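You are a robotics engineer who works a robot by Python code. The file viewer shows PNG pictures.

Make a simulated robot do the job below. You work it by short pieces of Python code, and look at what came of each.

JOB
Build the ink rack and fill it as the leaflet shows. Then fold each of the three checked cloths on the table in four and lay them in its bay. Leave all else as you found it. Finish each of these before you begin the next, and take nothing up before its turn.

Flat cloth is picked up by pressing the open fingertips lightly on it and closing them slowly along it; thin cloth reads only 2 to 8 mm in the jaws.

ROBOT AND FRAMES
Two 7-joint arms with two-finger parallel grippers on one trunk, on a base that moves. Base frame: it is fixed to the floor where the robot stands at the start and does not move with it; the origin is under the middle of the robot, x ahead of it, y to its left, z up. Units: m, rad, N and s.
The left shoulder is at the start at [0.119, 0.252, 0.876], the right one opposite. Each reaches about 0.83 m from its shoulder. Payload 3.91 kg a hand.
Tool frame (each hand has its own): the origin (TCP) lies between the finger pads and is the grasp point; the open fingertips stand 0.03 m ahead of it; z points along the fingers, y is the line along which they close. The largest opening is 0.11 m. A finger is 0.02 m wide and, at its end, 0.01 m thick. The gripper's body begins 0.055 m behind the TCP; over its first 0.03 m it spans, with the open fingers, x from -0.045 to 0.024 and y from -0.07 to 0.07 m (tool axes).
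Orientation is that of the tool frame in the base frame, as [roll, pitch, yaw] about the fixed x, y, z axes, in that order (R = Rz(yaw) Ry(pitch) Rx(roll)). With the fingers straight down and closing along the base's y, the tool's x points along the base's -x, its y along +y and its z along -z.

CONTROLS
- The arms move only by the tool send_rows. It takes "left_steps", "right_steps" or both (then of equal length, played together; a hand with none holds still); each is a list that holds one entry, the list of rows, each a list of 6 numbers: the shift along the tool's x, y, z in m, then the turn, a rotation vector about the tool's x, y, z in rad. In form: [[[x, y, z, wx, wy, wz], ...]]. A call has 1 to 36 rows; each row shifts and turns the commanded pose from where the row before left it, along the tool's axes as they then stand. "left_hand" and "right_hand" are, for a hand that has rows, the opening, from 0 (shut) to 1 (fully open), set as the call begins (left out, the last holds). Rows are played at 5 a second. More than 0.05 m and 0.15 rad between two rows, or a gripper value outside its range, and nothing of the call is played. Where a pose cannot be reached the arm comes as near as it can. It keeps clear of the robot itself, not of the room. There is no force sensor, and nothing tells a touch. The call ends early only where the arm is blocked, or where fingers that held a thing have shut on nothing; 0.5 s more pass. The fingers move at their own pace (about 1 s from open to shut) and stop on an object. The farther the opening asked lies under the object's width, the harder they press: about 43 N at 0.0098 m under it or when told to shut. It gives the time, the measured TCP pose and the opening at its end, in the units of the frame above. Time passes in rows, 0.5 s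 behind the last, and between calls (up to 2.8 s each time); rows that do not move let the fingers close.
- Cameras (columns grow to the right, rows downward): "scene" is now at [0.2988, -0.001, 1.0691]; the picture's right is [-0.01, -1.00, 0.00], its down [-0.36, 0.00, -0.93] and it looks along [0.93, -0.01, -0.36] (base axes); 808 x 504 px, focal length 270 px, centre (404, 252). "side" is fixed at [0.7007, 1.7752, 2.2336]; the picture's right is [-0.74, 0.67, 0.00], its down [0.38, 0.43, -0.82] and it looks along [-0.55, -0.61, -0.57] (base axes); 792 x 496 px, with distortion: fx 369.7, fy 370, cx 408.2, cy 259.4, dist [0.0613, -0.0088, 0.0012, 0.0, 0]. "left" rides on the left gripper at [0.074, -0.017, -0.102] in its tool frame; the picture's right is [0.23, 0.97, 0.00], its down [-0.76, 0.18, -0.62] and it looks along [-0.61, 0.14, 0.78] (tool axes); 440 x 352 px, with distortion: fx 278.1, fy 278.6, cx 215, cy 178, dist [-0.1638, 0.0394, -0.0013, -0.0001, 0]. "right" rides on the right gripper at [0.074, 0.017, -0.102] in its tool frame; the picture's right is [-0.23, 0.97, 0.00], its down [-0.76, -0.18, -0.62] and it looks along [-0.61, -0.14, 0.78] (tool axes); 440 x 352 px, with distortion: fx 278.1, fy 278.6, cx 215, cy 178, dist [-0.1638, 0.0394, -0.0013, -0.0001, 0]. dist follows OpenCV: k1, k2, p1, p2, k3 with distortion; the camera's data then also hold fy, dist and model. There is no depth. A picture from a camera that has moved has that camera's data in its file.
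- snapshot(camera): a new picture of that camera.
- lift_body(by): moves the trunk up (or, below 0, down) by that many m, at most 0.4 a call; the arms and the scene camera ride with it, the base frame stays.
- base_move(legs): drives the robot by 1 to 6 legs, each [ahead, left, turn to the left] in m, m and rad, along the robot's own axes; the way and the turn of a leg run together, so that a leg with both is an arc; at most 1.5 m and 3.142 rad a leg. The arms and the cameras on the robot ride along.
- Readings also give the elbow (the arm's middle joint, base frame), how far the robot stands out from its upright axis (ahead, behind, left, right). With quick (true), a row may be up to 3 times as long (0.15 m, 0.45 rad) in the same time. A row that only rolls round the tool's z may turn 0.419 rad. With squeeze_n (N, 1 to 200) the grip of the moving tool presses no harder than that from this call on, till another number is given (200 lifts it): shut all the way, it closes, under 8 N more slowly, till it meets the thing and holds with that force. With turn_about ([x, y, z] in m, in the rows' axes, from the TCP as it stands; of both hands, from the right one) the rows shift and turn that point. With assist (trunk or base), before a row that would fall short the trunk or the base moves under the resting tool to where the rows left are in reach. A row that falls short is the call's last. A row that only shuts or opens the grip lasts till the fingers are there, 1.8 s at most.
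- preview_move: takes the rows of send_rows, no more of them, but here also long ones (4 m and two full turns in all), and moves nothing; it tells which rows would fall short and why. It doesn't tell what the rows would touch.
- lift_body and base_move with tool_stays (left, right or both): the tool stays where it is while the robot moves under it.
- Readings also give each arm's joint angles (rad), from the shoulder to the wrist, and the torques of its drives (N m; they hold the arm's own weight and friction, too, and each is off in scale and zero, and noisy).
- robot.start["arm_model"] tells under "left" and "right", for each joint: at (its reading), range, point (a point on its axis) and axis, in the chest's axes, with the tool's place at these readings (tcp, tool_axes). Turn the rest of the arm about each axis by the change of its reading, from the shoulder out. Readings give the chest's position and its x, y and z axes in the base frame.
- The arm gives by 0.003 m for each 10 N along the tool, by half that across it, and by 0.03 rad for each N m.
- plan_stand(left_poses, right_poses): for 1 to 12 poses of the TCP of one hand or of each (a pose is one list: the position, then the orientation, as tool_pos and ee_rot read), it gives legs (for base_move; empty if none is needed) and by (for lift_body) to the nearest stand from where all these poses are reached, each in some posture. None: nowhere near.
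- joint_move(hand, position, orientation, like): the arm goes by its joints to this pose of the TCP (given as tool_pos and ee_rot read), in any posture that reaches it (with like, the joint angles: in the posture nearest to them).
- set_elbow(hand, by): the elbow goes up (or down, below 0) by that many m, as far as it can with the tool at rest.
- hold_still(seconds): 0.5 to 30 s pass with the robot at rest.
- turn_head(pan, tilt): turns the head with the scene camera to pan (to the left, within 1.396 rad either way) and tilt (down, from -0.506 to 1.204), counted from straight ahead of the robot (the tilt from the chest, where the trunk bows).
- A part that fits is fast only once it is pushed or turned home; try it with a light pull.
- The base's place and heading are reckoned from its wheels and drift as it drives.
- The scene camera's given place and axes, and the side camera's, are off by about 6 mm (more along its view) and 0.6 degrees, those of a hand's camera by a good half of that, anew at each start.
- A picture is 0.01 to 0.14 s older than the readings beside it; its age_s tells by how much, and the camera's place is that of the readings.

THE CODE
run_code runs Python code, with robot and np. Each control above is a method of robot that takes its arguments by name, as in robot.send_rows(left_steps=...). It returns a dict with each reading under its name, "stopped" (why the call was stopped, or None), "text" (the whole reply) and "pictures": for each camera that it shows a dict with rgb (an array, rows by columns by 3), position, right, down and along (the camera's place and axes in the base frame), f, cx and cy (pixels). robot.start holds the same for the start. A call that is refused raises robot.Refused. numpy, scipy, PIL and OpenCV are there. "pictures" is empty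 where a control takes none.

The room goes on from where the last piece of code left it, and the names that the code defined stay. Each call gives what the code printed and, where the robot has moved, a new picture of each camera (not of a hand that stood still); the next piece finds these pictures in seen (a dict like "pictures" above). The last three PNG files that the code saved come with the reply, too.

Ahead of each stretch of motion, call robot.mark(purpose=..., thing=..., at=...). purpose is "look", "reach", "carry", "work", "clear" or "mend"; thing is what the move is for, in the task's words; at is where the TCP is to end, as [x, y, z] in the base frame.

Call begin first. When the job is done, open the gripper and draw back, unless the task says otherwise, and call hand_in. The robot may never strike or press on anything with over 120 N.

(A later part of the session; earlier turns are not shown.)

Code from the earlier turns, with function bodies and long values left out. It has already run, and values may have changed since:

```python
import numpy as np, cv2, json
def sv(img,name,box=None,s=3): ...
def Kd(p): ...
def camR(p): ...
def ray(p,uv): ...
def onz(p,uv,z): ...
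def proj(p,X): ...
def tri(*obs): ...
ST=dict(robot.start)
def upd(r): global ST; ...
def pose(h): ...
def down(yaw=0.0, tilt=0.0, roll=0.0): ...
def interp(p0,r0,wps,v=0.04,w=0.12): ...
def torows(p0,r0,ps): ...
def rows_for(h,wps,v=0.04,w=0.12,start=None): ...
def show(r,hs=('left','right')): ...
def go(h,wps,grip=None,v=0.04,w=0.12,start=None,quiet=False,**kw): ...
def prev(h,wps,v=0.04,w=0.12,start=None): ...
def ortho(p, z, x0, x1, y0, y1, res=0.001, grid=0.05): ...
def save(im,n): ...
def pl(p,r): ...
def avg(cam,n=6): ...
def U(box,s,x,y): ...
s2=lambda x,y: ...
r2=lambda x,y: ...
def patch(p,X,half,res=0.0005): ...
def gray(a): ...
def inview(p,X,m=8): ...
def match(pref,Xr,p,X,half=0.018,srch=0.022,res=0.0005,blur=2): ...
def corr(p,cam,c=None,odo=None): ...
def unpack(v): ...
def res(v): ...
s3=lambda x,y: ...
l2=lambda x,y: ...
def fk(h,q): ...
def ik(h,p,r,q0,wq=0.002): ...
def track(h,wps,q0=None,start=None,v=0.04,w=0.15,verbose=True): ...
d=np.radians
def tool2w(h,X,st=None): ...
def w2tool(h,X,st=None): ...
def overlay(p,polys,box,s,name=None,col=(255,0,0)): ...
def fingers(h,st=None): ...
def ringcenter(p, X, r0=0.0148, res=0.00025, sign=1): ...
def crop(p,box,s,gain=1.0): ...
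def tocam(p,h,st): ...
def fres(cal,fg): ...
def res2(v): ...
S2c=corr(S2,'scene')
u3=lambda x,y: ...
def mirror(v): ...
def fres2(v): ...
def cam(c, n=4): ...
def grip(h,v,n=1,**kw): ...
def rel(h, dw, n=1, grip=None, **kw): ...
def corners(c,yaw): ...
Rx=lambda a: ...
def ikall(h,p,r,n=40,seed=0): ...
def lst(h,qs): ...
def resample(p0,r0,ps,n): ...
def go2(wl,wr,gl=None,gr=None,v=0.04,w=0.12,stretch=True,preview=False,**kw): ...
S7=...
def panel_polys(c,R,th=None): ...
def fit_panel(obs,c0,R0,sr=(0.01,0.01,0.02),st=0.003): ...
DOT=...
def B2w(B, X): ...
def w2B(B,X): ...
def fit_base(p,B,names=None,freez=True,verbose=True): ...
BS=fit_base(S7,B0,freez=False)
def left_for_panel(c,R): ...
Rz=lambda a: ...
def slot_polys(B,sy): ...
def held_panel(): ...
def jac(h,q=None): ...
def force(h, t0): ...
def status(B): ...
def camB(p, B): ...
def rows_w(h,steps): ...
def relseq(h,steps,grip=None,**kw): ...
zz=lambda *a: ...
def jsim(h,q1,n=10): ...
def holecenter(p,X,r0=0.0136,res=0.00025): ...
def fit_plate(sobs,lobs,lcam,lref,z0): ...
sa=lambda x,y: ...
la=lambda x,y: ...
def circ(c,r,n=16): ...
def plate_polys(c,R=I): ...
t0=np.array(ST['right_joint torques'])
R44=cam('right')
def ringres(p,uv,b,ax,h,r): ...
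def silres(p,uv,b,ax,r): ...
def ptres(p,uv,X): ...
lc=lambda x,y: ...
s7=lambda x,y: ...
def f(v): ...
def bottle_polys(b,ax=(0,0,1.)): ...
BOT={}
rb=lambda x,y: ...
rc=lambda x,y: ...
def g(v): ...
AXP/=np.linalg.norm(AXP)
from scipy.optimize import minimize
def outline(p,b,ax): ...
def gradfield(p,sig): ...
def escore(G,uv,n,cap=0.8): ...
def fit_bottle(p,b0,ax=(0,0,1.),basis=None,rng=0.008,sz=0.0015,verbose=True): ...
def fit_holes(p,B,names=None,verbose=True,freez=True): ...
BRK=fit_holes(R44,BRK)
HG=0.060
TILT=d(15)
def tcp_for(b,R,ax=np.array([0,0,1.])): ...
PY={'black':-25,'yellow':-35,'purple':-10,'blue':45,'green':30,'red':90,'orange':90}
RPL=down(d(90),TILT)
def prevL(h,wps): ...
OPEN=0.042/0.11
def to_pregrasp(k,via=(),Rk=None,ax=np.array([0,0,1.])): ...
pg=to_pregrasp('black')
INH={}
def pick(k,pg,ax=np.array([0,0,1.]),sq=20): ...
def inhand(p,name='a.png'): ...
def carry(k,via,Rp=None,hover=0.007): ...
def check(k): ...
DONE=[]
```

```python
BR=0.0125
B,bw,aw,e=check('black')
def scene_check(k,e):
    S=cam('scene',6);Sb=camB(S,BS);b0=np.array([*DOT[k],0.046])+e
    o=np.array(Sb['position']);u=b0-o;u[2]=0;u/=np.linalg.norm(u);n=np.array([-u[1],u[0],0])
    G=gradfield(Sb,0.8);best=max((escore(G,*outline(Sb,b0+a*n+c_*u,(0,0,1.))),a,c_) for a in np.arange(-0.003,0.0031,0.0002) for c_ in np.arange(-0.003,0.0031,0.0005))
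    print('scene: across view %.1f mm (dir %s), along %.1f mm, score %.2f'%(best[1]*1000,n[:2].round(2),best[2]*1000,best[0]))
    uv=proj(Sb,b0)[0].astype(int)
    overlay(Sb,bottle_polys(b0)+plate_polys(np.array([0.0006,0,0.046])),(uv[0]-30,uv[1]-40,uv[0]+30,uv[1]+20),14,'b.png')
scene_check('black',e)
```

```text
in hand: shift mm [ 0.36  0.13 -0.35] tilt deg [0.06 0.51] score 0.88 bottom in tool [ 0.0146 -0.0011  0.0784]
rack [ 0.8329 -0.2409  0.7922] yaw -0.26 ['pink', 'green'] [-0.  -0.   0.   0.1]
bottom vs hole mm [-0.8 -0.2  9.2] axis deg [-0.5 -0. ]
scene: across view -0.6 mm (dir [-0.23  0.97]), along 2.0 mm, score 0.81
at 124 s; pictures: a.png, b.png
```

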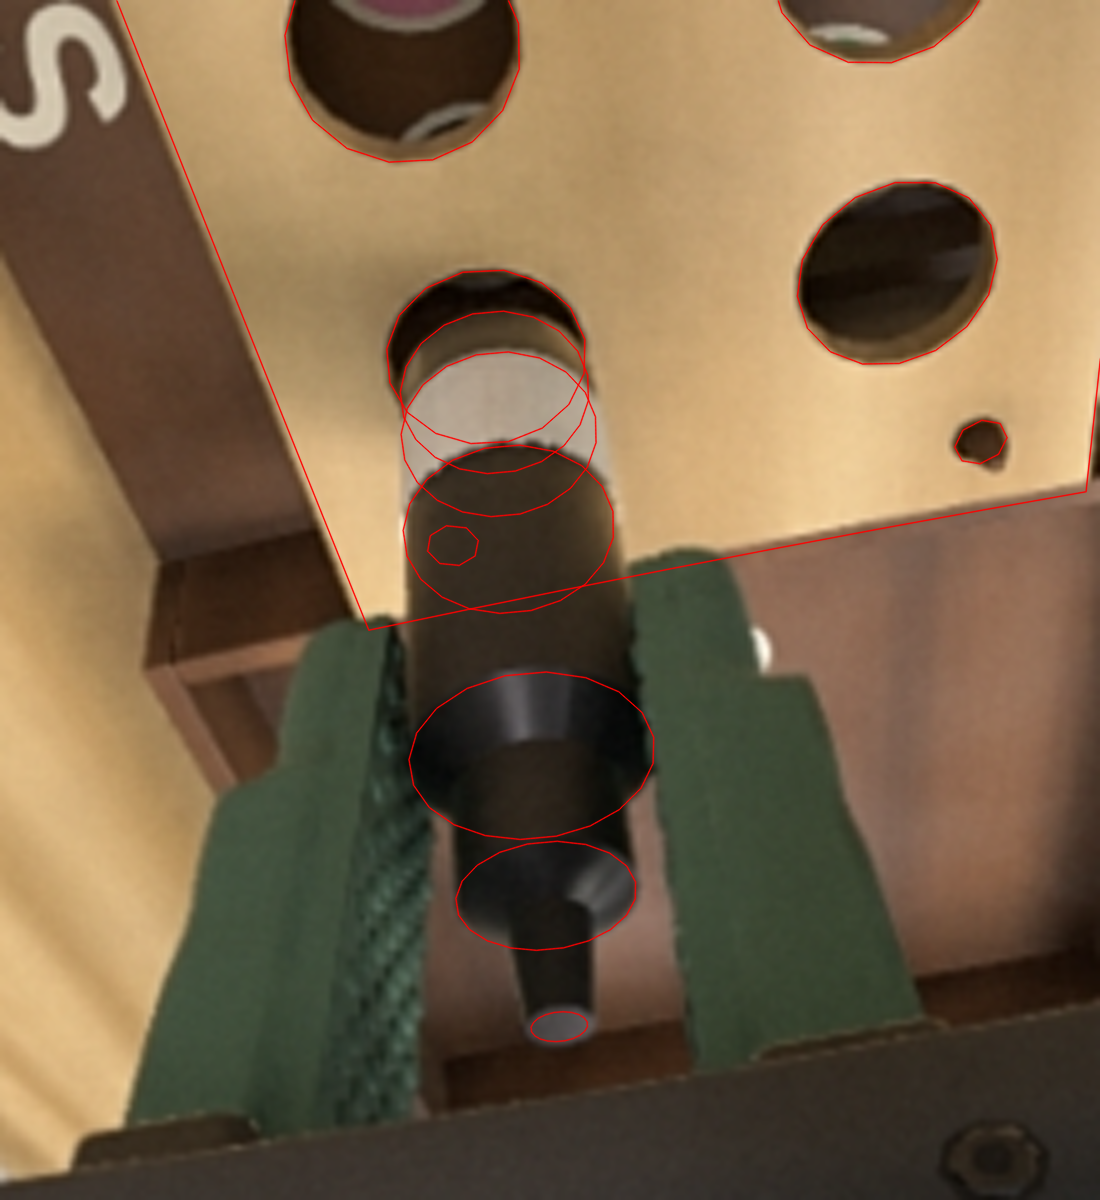

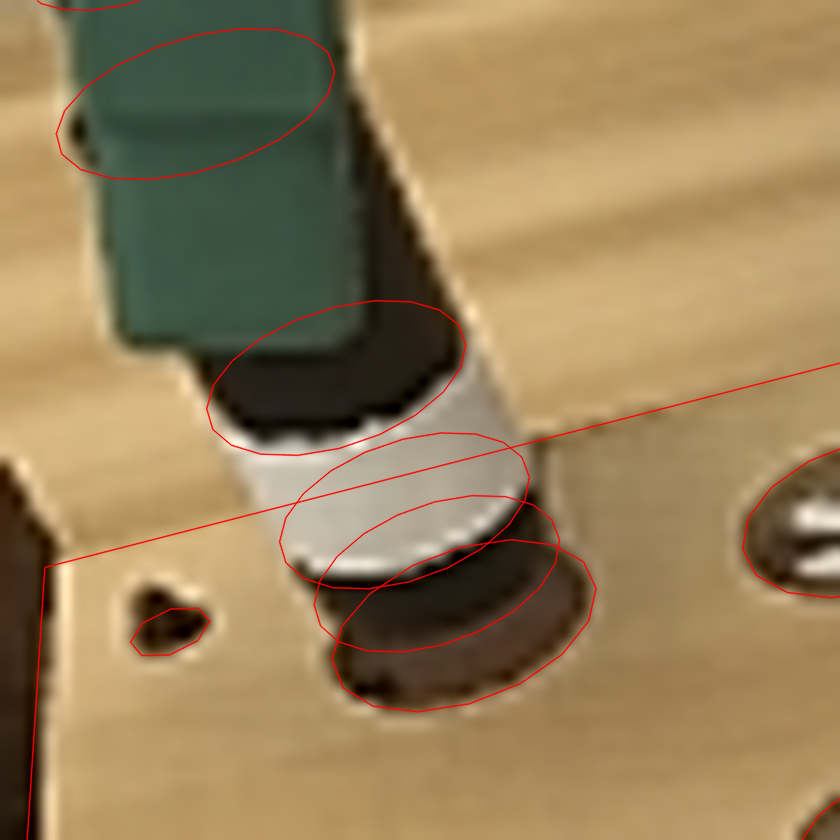

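```python
def insert(k,e,dy=0.0006,dz=0.001):
    global t0
    t0=np.array(ST['right_joint torques']);z0=ST['right_tool_pos'][2];h=e[2]+dz
    robot.mark(purpose='carry',thing=k+' ink bottle',at=list(pose('right')[0]-[0,0,h+0.046]))
    relseq('right',[[-e[0],-e[1]+dy,-(h-0.004)]]+zz(-.004,-.005,-.006))
    Fz=force('right',t0);lag=ST['right_tool_pos'][2]-(z0-h-0.011);print('F',Fz.round(1),'lag mm %.1f'%(lag*1000))
    if Fz[2]<-6 or lag>0.0025: return False
    relseq('right',zz(-.012,-.011,-.008,-.0045))
    Fz=force('right',t0);lag=ST['right_tool_pos'][2]-(z0-h-0.0465);print('F',Fz.round(1),'lag mm %.1f'%(lag*1000))
    return lag<0.005
def release(k,up=0.055):
    robot.mark(purpose='clear',thing=k+' ink bottle',at=list(pose('right')[0]+[0,0,up]))
    grip('right',0.037/0.11);DONE.append(k)
    p_,R_=pose('right');return [(p_+[0,0,up],R_,0.028)]
ok=insert('black',e);print(ok)
if ok:
    via=release('black')
    pg=to_pregrasp('green',via+[([0.80,-0.40,0.96],down(d(70),TILT))])
    S=cam('scene');sv(S['rgb'],'b.png',(180,180,400,350),5)
```

```text
stopped: None t 125.0
right [0.8606, -0.1818, 0.9057] [3.14, 0.264, -1.565] w 0.0238 q [2.361, 0.066, -1.475, 1.012, 1.794, -1.522, -0.6] el [0.664, -0.4629, 1.036]
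tq [20.32, 1.03, 7.45, -0.21, 0.18, 0.16, -0.03]
F [-0.1  0.1 -0.1 -0.1 -0.   0. ] lag mm 0.0
stopped: None t 126.1
right [0.8598, -0.182, 0.8725] [-3.14, 0.265, -1.565] w 0.0238 q [2.304, 0.084, -1.487, 1.059, 1.754, -1.475, -0.59] el [0.6671, -0.4691, 1.016]
tq [18.72, 0.0, 6.61, -0.75, 0.06, 0.06, -0.06]
F [ 2.5  2.2 -2.7 -0.4  0.4  0.2] lag mm 2.3
True
stopped: None t 126.7
right [0.8599, -0.182, 0.8717] [-3.14, 0.265, -1.565] w 0.0367 q [2.302, 0.086, -1.487, 1.061, 1.752, -1.471, -0.588] el [0.6672, -0.4701, 1.0162]
every row is in reach
stopped: None t 130.0
right [0.6637, -0.6595, 0.9393] [-3.138, 0.257, -2.616] w 0.0417 q [2.463, 1.557, -1.367, 2.054, 1.791, -1.714, 0.023] el [0.3671, -0.8048, 0.997]
bottle fit shift mm [-0.24  0.77 -0.13] score 0.72
at 130 s; pictures: scene, right, side, a.png, b.png
```

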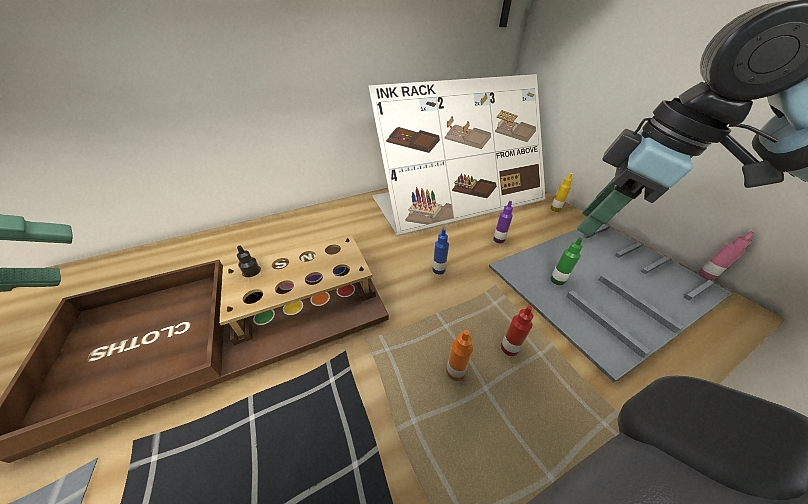

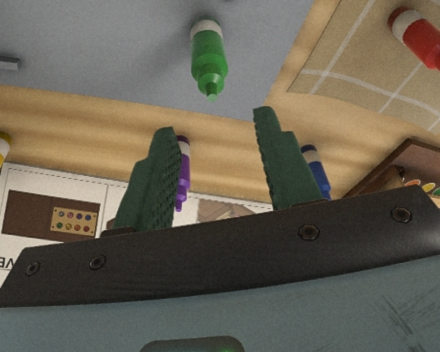

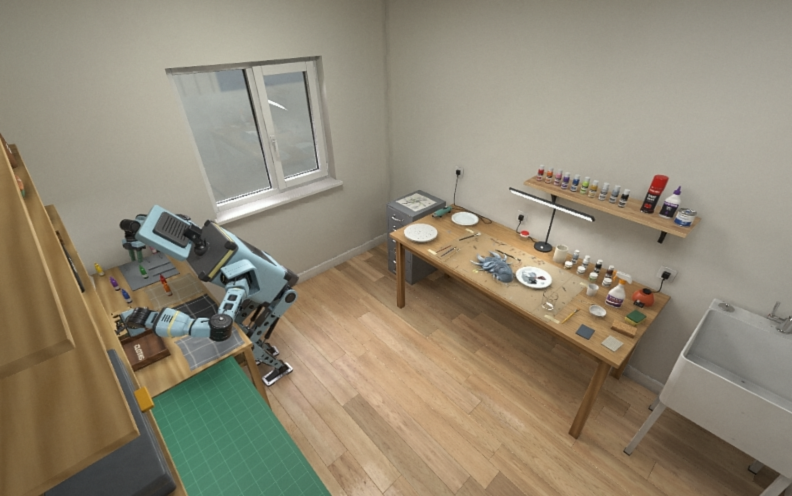

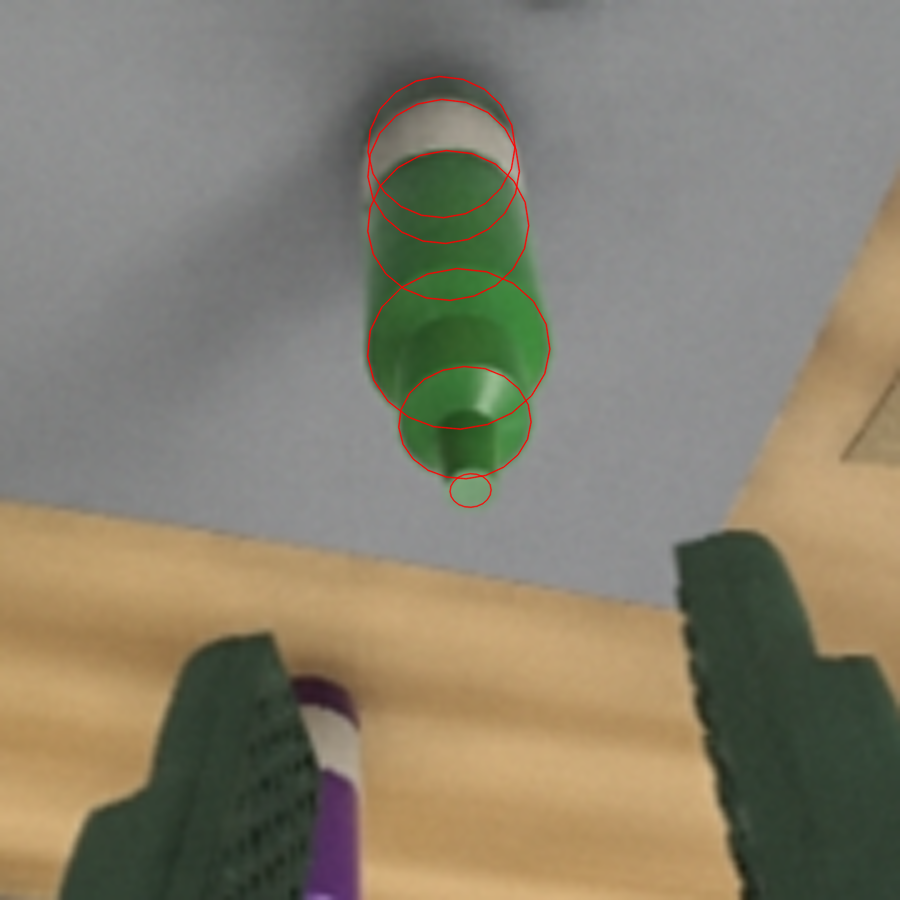

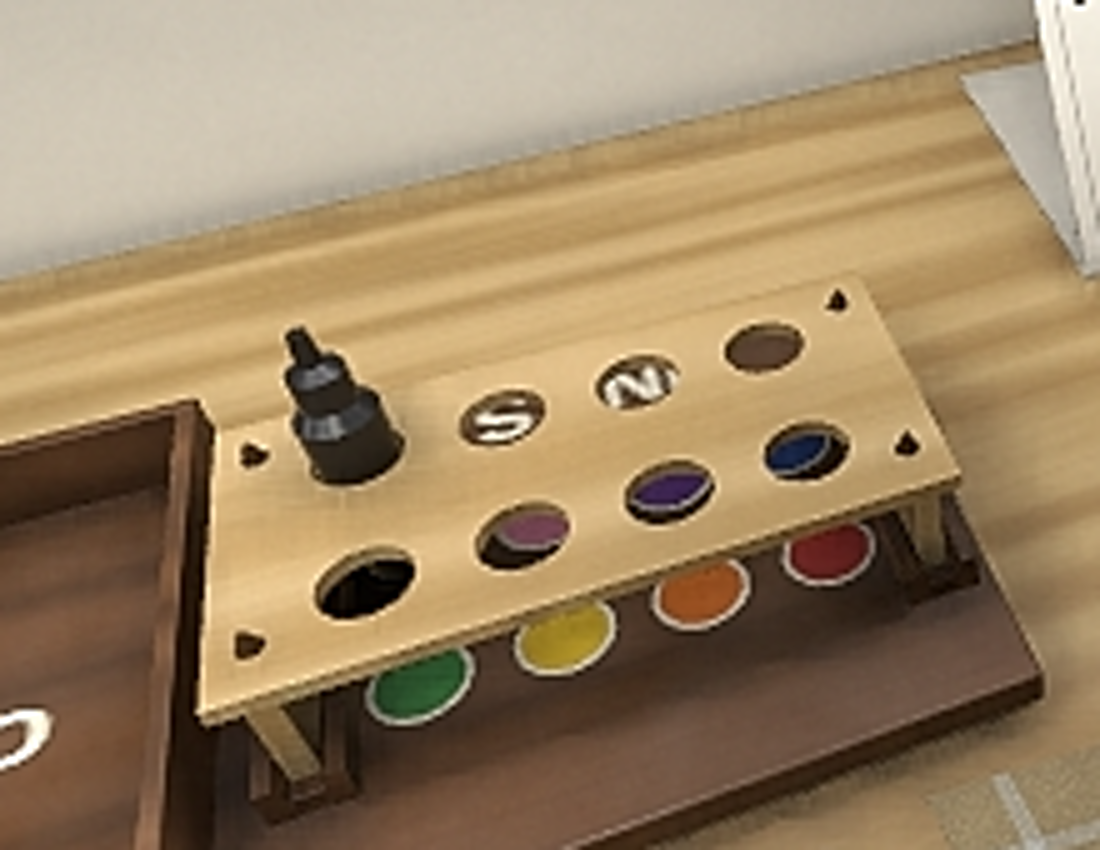

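```python
BRK=np.array([0.8328,-0.2409,0.7925,d(-0.3)])
if pick('green',pg):
    p_,R_=pose('right')
    ck=carry('green',[(p_+[0,0,0.03],R_,0.02),(p_+[0.02,0.02,0.115],R_),([0.75,-0.43,0.98],down(d(70),TILT))])
    if ck: scene_check('green',ck[3])
```

```text
stopped: None t 132.6
right [0.6636, -0.659, 0.8635] [3.141, 0.262, -2.625] w 0.0238 q [2.311, 1.634, -1.456, 2.136, 1.682, -1.494, 0.002] el [0.344, -0.8061, 0.9869]
every row is in reach
stopped: None t 137.1
right [0.8038, -0.1817, 0.9257] [3.137, 0.267, -1.571] w 0.0238 q [2.393, 0.171, -1.449, 1.318, 1.815, -1.517, -0.389] el [0.6609, -0.4979, 1.0459]
in hand: shift mm [-0.88  0.37  0.37] tilt deg [0.15 0.21] score 0.86 bottom in tool [ 0.0161 -0.0007  0.0773]
rack [ 0.8337 -0.2418  0.7953] yaw 1.72 ['pink', 'yellow'] [ 0.  -0.1 -0.   0.1]
bottom vs hole mm [0.7 1.2 5.6] axis deg [ 0.  -0.1]
scene: across view -2.6 mm (dir [-0.27  0.96]), along 2.5 mm, score 0.71
at 137 s; pictures: scene, right, side, a.png, b.png
```

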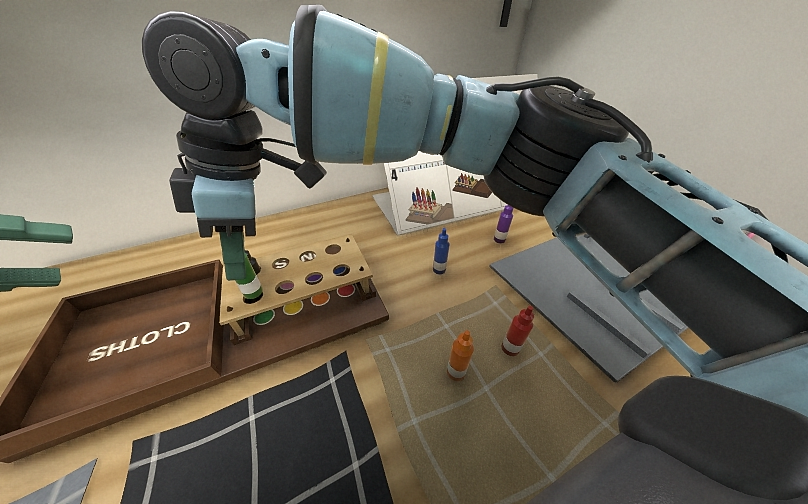

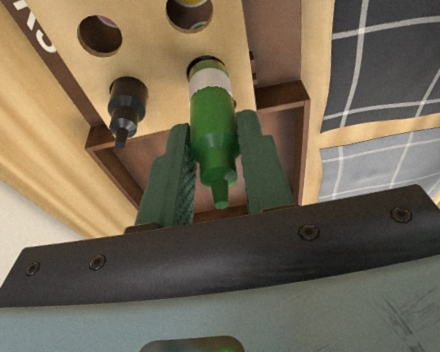

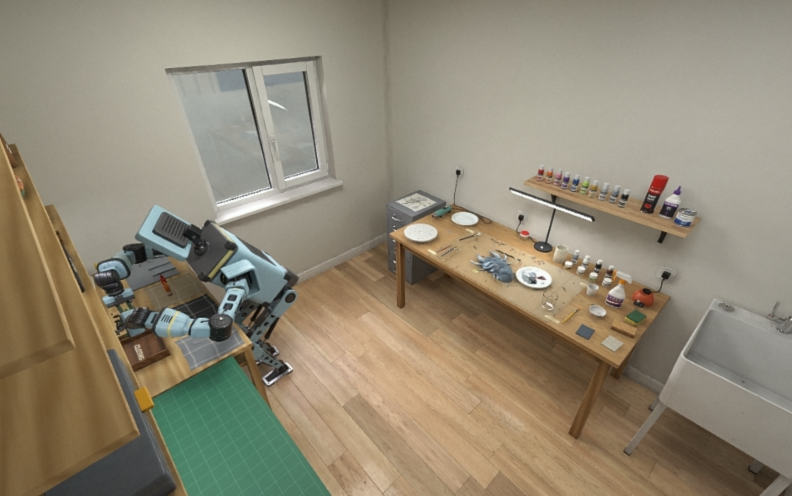

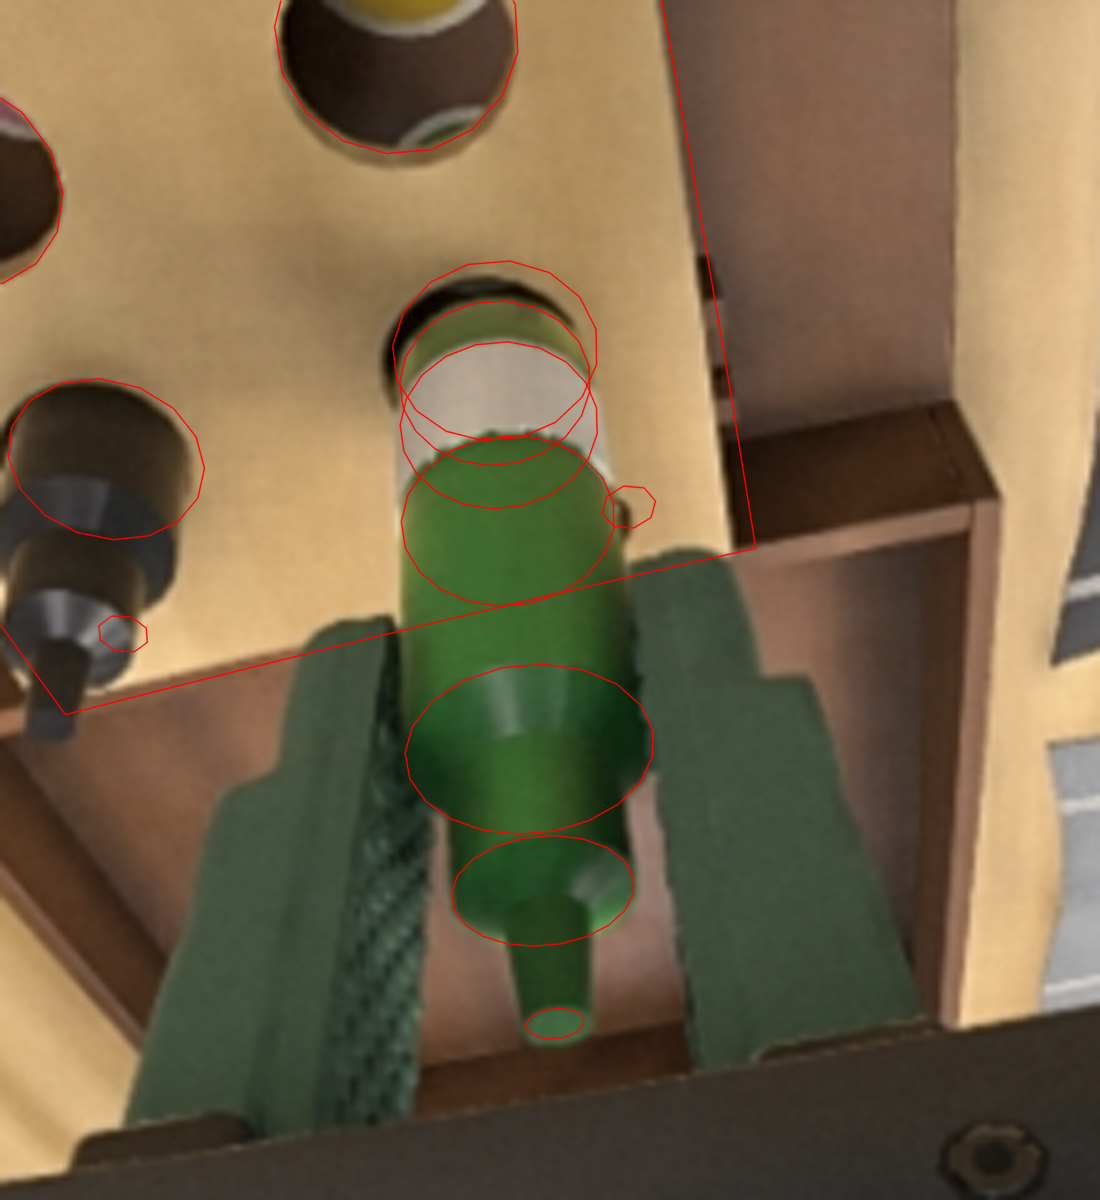

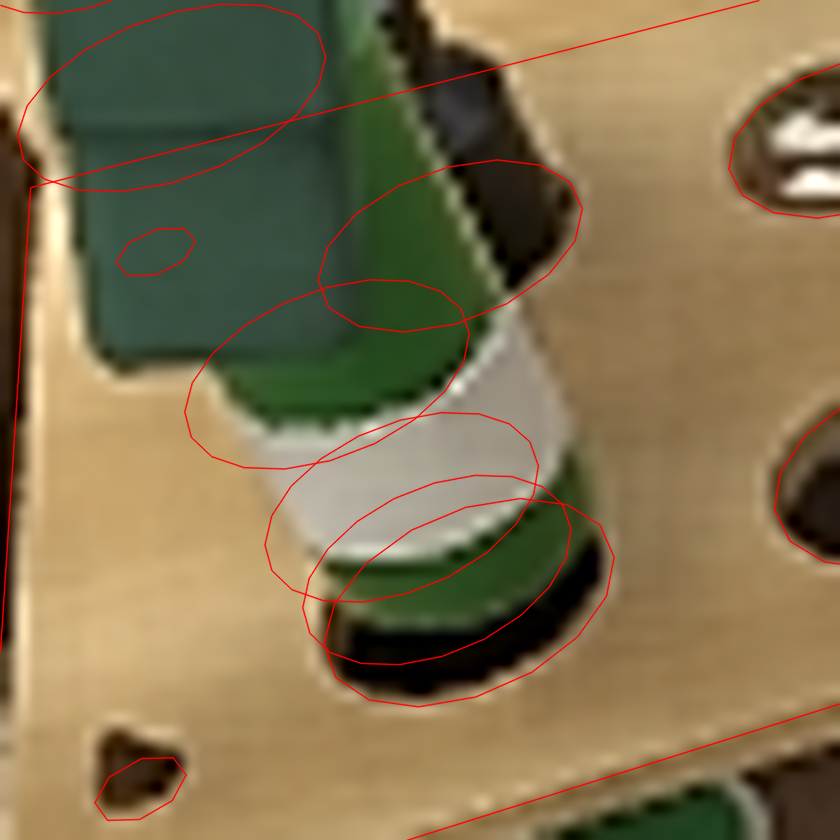

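```python
def plate_outline(p,B):
    o=w2B(B,p['position']);P_,T_=[],[]
    for k in DOT:
        if k in DONE: continue
        cc=np.array([*DOT[k],0.046]);a0=np.arctan2(o[1]-cc[1],o[0]-cc[0])
        for a in a0+np.linspace(-1.45,1.45,13): P_.append(cc+0.0137*np.array([np.cos(a),np.sin(a),0]));T_.append([-np.sin(a),np.cos(a),0])
    for s in(-1,1):
        if s*o[0]<0.058:
            for y in np.linspace(-.1,.1,21): P_.append([s*PWX,y,0.046]);T_.append([0,1,0])
        if s*o[1]<0.107:
            for x in np.linspace(-.05,.05,11): P_.append([x,s*PWY,0.046]);T_.append([1,0,0])
    P_=np.array(P_);W=B2w(B,P_);W2=B2w(B,P_+1e-4*np.array(T_))
    uv=proj(p,W);t=proj(p,W2)-uv;t/=np.linalg.norm(t,axis=1)[:,None]
    return uv,np.c_[-t[:,1],t[:,0]],W
PWX,PWY=0.0583,0.1072
def fit_rack(p,B,verbose=True,sz=0.001):
    uv,n,W=plate_outline(p,B);m=np.array([inview(p,X,3) for X in W])
    if 'T' in p: m&=uv[:,1]<215-0.1*(uv[:,0]-220)
    G=gradfield(p,1.0)
    def fo(x):
        uv,n,_=plate_outline(p,B+x*np.array([.001,.001,.001,.005]));return -escore(G,uv[m],n[m],1.2)+0.01*((x[2]*0.001/sz)**2+x[3]**2)
    x0=min((np.array([a,b,0,0.]) for a in np.arange(-3,3.1,0.75) for b in np.arange(-3,3.1,0.75)),key=fo)
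    s=minimize(fo,x0,method='Nelder-Mead',options=dict(xatol=0.02,fatol=1e-5,initial_simplex=np.vstack([x0,x0+0.4*np.eye(4)])))
    Bn=B+s.x*np.array([.001,.001,.001,.005])
    if verbose: print('rack',Bn[:3],'yaw %.2f'%np.degrees(Bn[3]),'score %.2f'%-s.fun,m.sum())
    return Bn
fit_rack(R44,BRK)
def check(k):
    p=cam('right');b,a=inhand(p);B=fit_rack(p,BRK)
    bw=tool2w('right',b);aw=pose('right')[1].apply(a);e=w2B(B,bw)-[*DOT[k],0.046]
    print('bottom vs hole mm',(e*1000).round(1),'axis deg',np.degrees(aw[:2]).round(1))
    overlay(p,bottle_polys(bw,aw)+[B2w(B,x) for x in plate_polys(np.array([0,0,0.046]))],(110,0,330,160),5,'a.png')
    return B,bw,aw,e
def scene_check(k,e):
    S=cam('scene',6);Sb=camB(S,fit_rack(S,BS,False,0.0003));b0=np.array([*DOT[k],0.046])+e
    o=np.array(Sb['position']);u=b0-o;u[2]=0;u/=np.linalg.norm(u);n=np.array([-u[1],u[0],0])
    G=gradfield(Sb,0.8);best=max((escore(G,*outline(Sb,b0+np.array([0,a,c_]),(0,0,1.))),a,c_) for a in np.arange(-0.003,0.0031,0.0002) for c_ in np.arange(-0.003,0.0031,0.0004))
    print('scene: dy %.1f mm, dz %.1f mm, score %.2f'%(best[1]*1000,best[2]*1000,best[0]))
    uv=proj(Sb,b0)[0].astype(int)
    overlay(Sb,bottle_polys(b0)+plate_polys(np.array([0,0,0.046])),(uv[0]-30,uv[1]-40,uv[0]+30,uv[1]+20),12,'b.png')
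    return best
ck=check('green');sc=scene_check('green',ck[3])
```

```text
rack [ 0.8324 -0.2402  0.7927] yaw -0.28 score 0.76 132
in hand: shift mm [-0.92  0.36  0.4 ] tilt deg [0.14 0.23] score 0.86 bottom in tool [ 0.0161 -0.0007  0.0773]
rack [ 0.834  -0.2403  0.7931] yaw -0.35 score 0.82 58
bottom vs hole mm [-1.9 -1.3  7.8] axis deg [-0.  -0.1]
scene: dy -2.8 mm, dz 1.8 mm, score 0.73
at 137 s; pictures: a.png, b.png
```

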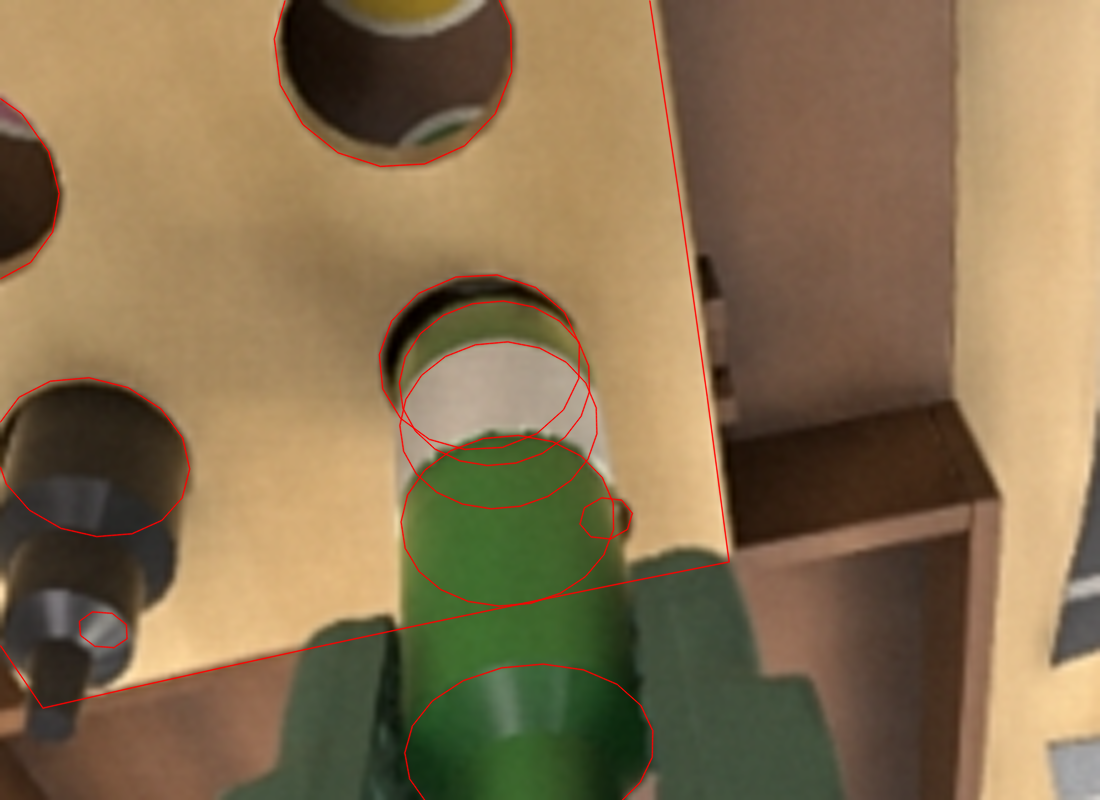

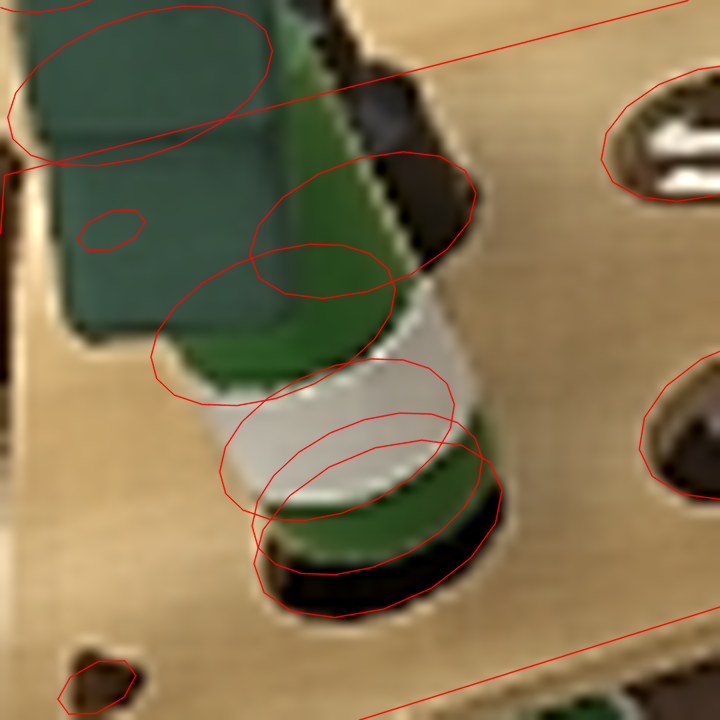

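```python
def scene_check(k,e):
    S=cam('scene',6);Bs=fit_base(S,BS,[n for n in('green','yellow','orange','red') if n not in DONE],freez=False,verbose=False) if 'red' not in DONE else BS
    Bs=Bs if np.linalg.norm(Bs[:3]-BS[:3])<0.002 else BS
    Bs=np.r_[Bs[:3]+[0.0008,0,0],BS[3]];Sb=camB(S,Bs);b0=np.array([*DOT[k],0.046])+e
    G=gradfield(Sb,0.8)
    def sc_(a,c_):
        uv,n=outline(Sb,b0+np.array([0,a,c_]),(0,0,1.));idx=list(range(0,6))+list(range(12,18))+list(range(38,65));return escore(G,uv[idx],n[idx],1.2)
    best=max((sc_(a,c_),a,c_) for a in np.arange(-0.003,0.0031,0.0002) for c_ in np.arange(-0.003,0.0031,0.0004))
    print('scene: dy %.1f mm, dz %.1f mm, score %.2f'%(best[1]*1000,best[2]*1000,best[0]),Bs)
    uv=proj(Sb,b0)[0].astype(int)
    overlay(Sb,bottle_polys(b0+[0,best[1],best[2]])+plate_polys(np.array([0,0,0.046])),(uv[0]-30,uv[1]-40,uv[0]+30,uv[1]+20),12,'b.png')
    return best
sc=scene_check('green',ck[3])
```

```text
scene: dy -2.2 mm, dz 3.0 mm, score 0.86 [ 0.8301 -0.2355  0.7954 -0.0077]
at 137 s; pictures: b.png
```

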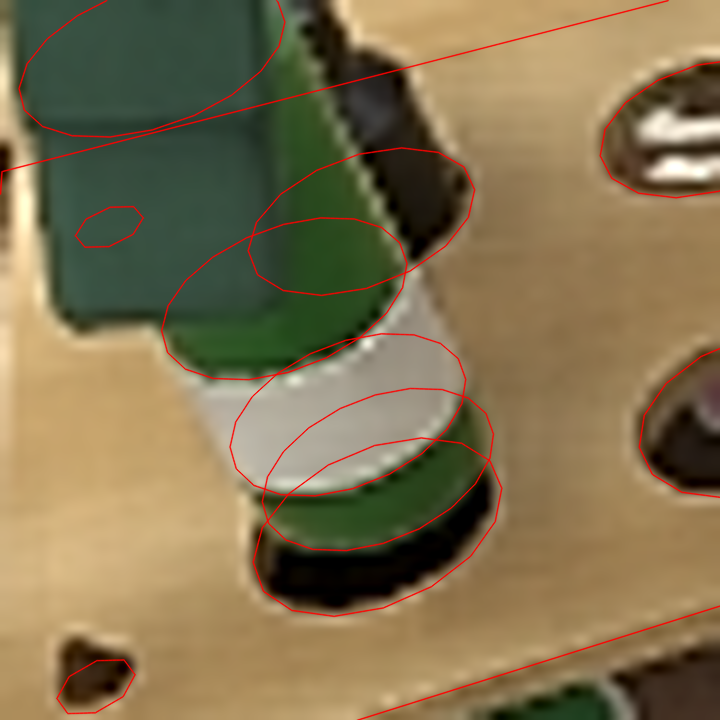

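```python
ok=insert('green',ck[3],dy=0.0016,dz=-0.0005);print(ok)
if ok:
    via=release('green')
    go('right',via,quiet=True)
    S=cam('scene');sv(S['rgb'],'b.png',(180,180,400,350),5)
    # plan the pink bottle
    for yw,tl in[(-90,30),(-90,35)]:
        Rk=down(d(yw),d(tl));g_=tcp_for(BOT['pink'],Rk,AXP);print(yw,tl,g_)
        for nm,X in{'tip':[-0.01,0,0.03],'body':[-0.045,0,-0.055],'body2':[-0.045,0,-0.11],'cam':[0.09,0.017,-0.09]}.items(): print(nm,g_+Rk.apply(X))
        w_=[([0.78,-0.45,0.97],down(d(30),d(20))),([0.66,-0.72,0.97],down(d(-50),d(25))),(g_+[0,0.03,0.07],Rk),(g_,Rk),(g_+[0,0.02,0.04],Rk)]
        track('right',w_,v=0.08,w=0.3);prevL('right',w_)
```

```text
stopped: None t 138.3
right [0.8062, -0.1788, 0.908] [3.138, 0.267, -1.571] w 0.0238 q [2.363, 0.166, -1.459, 1.319, 1.789, -1.494, -0.391] el [0.6629, -0.4971, 1.036]
tq [18.86, 0.05, 8.25, -1.0, 0.07, 0.16, -0.03]
F [ 1.6  2.7 -1.  -0.5  0.1  0. ] lag mm 0.6
stopped: None t 139.6
right [0.8058, -0.1793, 0.8724] [3.137, 0.267, -1.569] w 0.0238 q [2.316, 0.182, -1.503, 1.356, 1.759, -1.431, -0.387] el [0.665, -0.5011, 1.021]
tq [18.88, 0.57, 8.97, -0.36, 0.1, 0.25, 0.02]
F [-0.8  1.2 -0.5 -0.1 -0.3 -0.1] lag mm 0.5
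True
stopped: None t 140.1
right [0.8057, -0.1793, 0.8724] [3.138, 0.267, -1.569] w 0.0367 q [2.316, 0.182, -1.503, 1.356, 1.758, -1.431, -0.387] el [0.665, -0.5011, 1.021]
-90 30 [ 0.5572 -0.9206  0.8614]
tip [ 0.5572 -0.9442  0.8404]
body [ 0.5572 -0.932   0.9315]
body2 [ 0.5572 -0.9045  0.9792]
cam [ 0.5742 -0.7976  0.8943]
[ 0.78 -0.45  0.97] err 0.0000 q [ 2.51  0.92 -1.44  1.89  1.7  -1.55  0.49] margin 0.46 el [ 0.55 -0.72  1.05]
[ 0.66 -0.72  0.97] err 0.0000 q [ 2.62  1.53 -1.45  2.11  1.41 -1.95  1.34] margin 0.06 el [ 0.37 -0.8   1.  ]
[ 0.557 -0.891  0.931] err 0.0000 q [ 2.54  1.84 -1.46  1.95  1.07 -2.    1.45] margin 0.01 el [ 0.28 -0.8   0.97]
[ 0.557 -0.921  0.861] err 0.0000 q [ 2.48  1.91 -1.63  1.91  1.02 -1.76  1.46] margin 0.25 el [ 0.26 -0.8   0.96]
[ 0.557 -0.901  0.901] err 0.0000 q [ 2.52  1.88 -1.53  1.95  1.05 -1.9   1.46] margin 0.10 el [ 0.27 -0.8   0.96]
every row is in reach
-90 35 [ 0.5572 -0.9191  0.8605]
tip [ 0.5572 -0.9445  0.8416]
body [ 0.5572 -0.9244  0.9313]
body2 [ 0.5572 -0.8929  0.9764]
cam [ 0.5742 -0.7938  0.8826]
[ 0.78 -0.45  0.97] err 0.0000 q [ 2.51  0.92 -1.44  1.89  1.7  -1.55  0.49] margin 0.46 el [ 0.55 -0.72  1.05]
[ 0.66 -0.72  0.97] err 0.0000 q [ 2.62  1.53 -1.45  2.11  1.41 -1.95  1.34] margin 0.06 el [ 0.37 -0.8   1.  ]
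[ 0.557 -0.889  0.93 ] err 0.0000 q [ 2.54  1.85 -1.49  2.01  0.99 -1.99  1.47] margin 0.01 el [ 0.27 -0.8   0.97]
[ 0.557 -0.919  0.86 ] err 0.0000 q [ 2.48  1.92 -1.66  1.96  0.93 -1.76  1.5 ] margin 0.25 el [ 0.25 -0.8   0.96]
[ 0.557 -0.899  0.9  ] err 0.0000 q [ 2.52  1.89 -1.56  2.01  0.97 -1.9   1.49] margin 0.11 el [ 0.26 -0.8   0.96]
every row is in reach
at 141 s; pictures: scene, right, side, b.png
```

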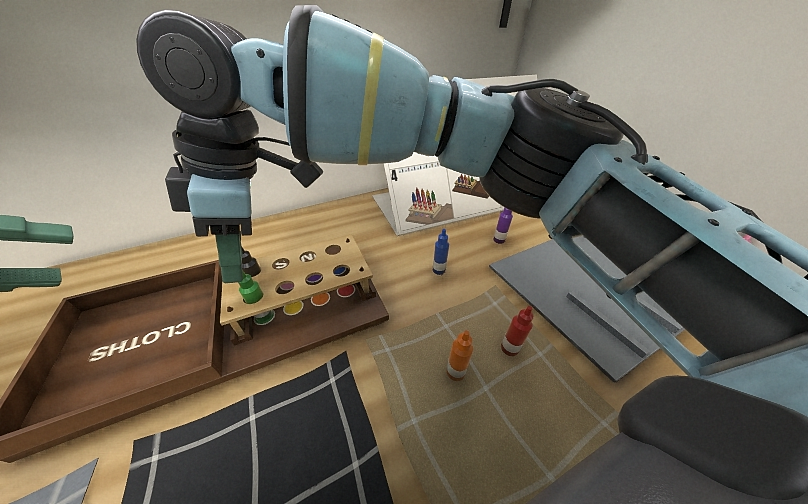

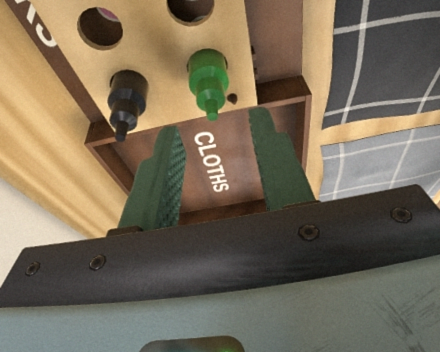

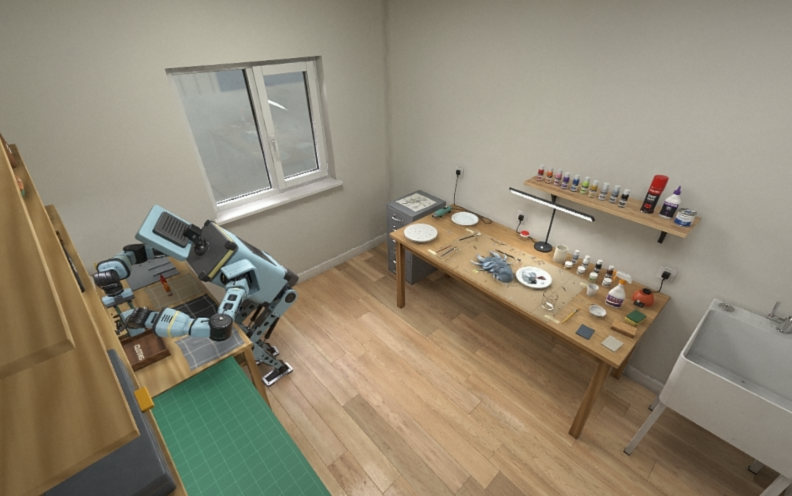

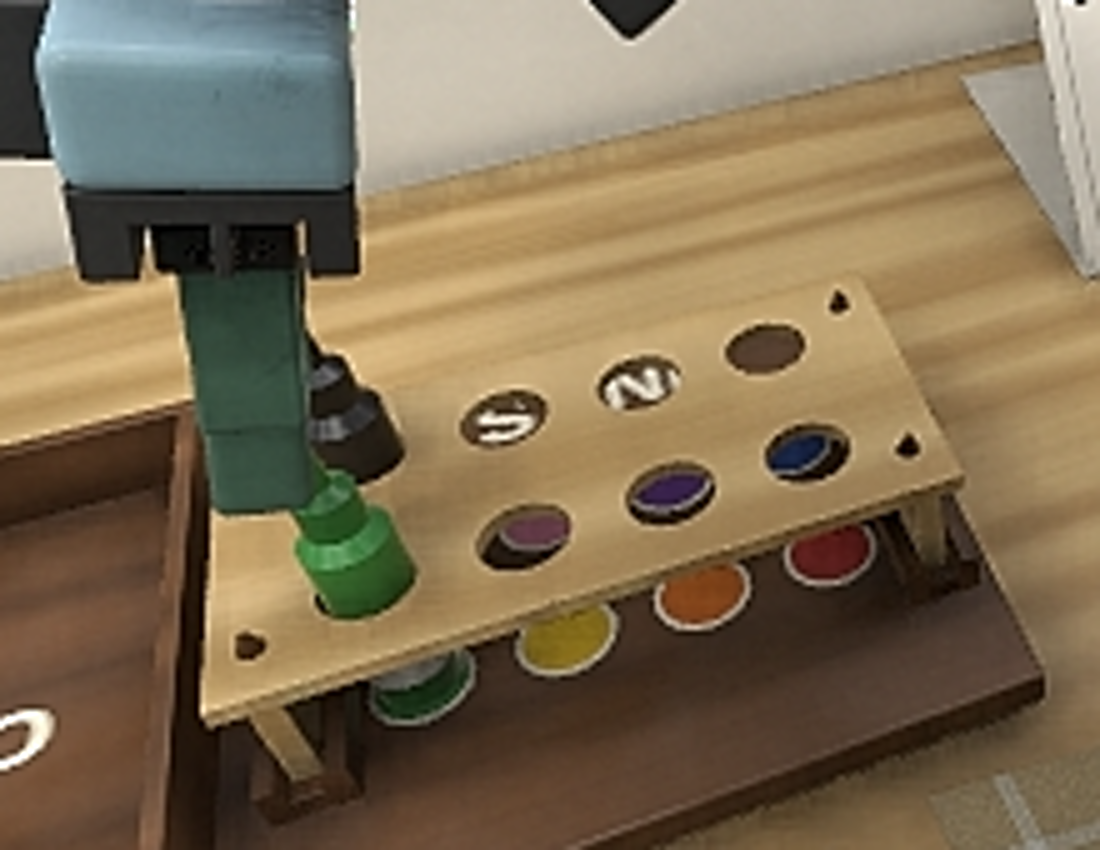

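```python
import inspect
print(BOT, AXP, PY, OPEN, TILT, DONE, DOT)
p=cam('scene',3); sv(p['rgb'],'a.png',None,2) if False else None
```

```text
{'blue': array([ 0.7879, -0.4781,  0.7791]), 'purple': array([ 0.8136, -0.6456,  0.7791]), 'black': array([ 0.8442, -0.7555,  0.7777]), 'yellow': array([ 0.8531, -0.8619,  0.7789]), 'green': array([ 0.669 , -0.6577,  0.7844]), 'red': array([ 0.6037, -0.4889,  0.7798]), 'orange': array([ 0.607 , -0.3961,  0.7803]), 'pink': array([ 0.5565, -0.921 ,  0.7848])} [ 0.0112 -0.1586  0.9873] {'black': -25, 'yellow': -60, 'purple': -10, 'blue': 45, 'green': 30, 'red': 90, 'orange': 90} 0.38181818181818183 0.2617993877991494 ['black', 'green'] {'black': (0.0283, 0.06465), 'pink': (0.0283, 0.02155), 'purple': (0.0283, -0.02155), 'blue': (0.0283, -0.06465), 'green': (-0.0283, 0.06465), 'yellow': (-0.0283, 0.02155), 'orange': (-0.0283, -0.02155), 'red': (-0.0283, -0.06465)}
at 141 s; pictures: none, as the robot has not moved
```

```python
S=cam('scene',4); sv(S['rgb'],'a.png',(0,0,808,504),2)
sd=robot.snapshot(camera='side')['pictures']['side']; sv(sd['rgb'],'b.png',(0,0,792,496),2)
uv=proj(S,BOT['pink']+0.05*AXP)[0].astype(int);print(uv)
overlay(S,bottle_polys(BOT['pink'],AXP),(uv[0]-50,uv[1]-50,uv[0]+50,uv[1]+50),8,'c.png')
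```

```text
[730 255]
at 141 s; pictures: a.png, b.png, c.png
```

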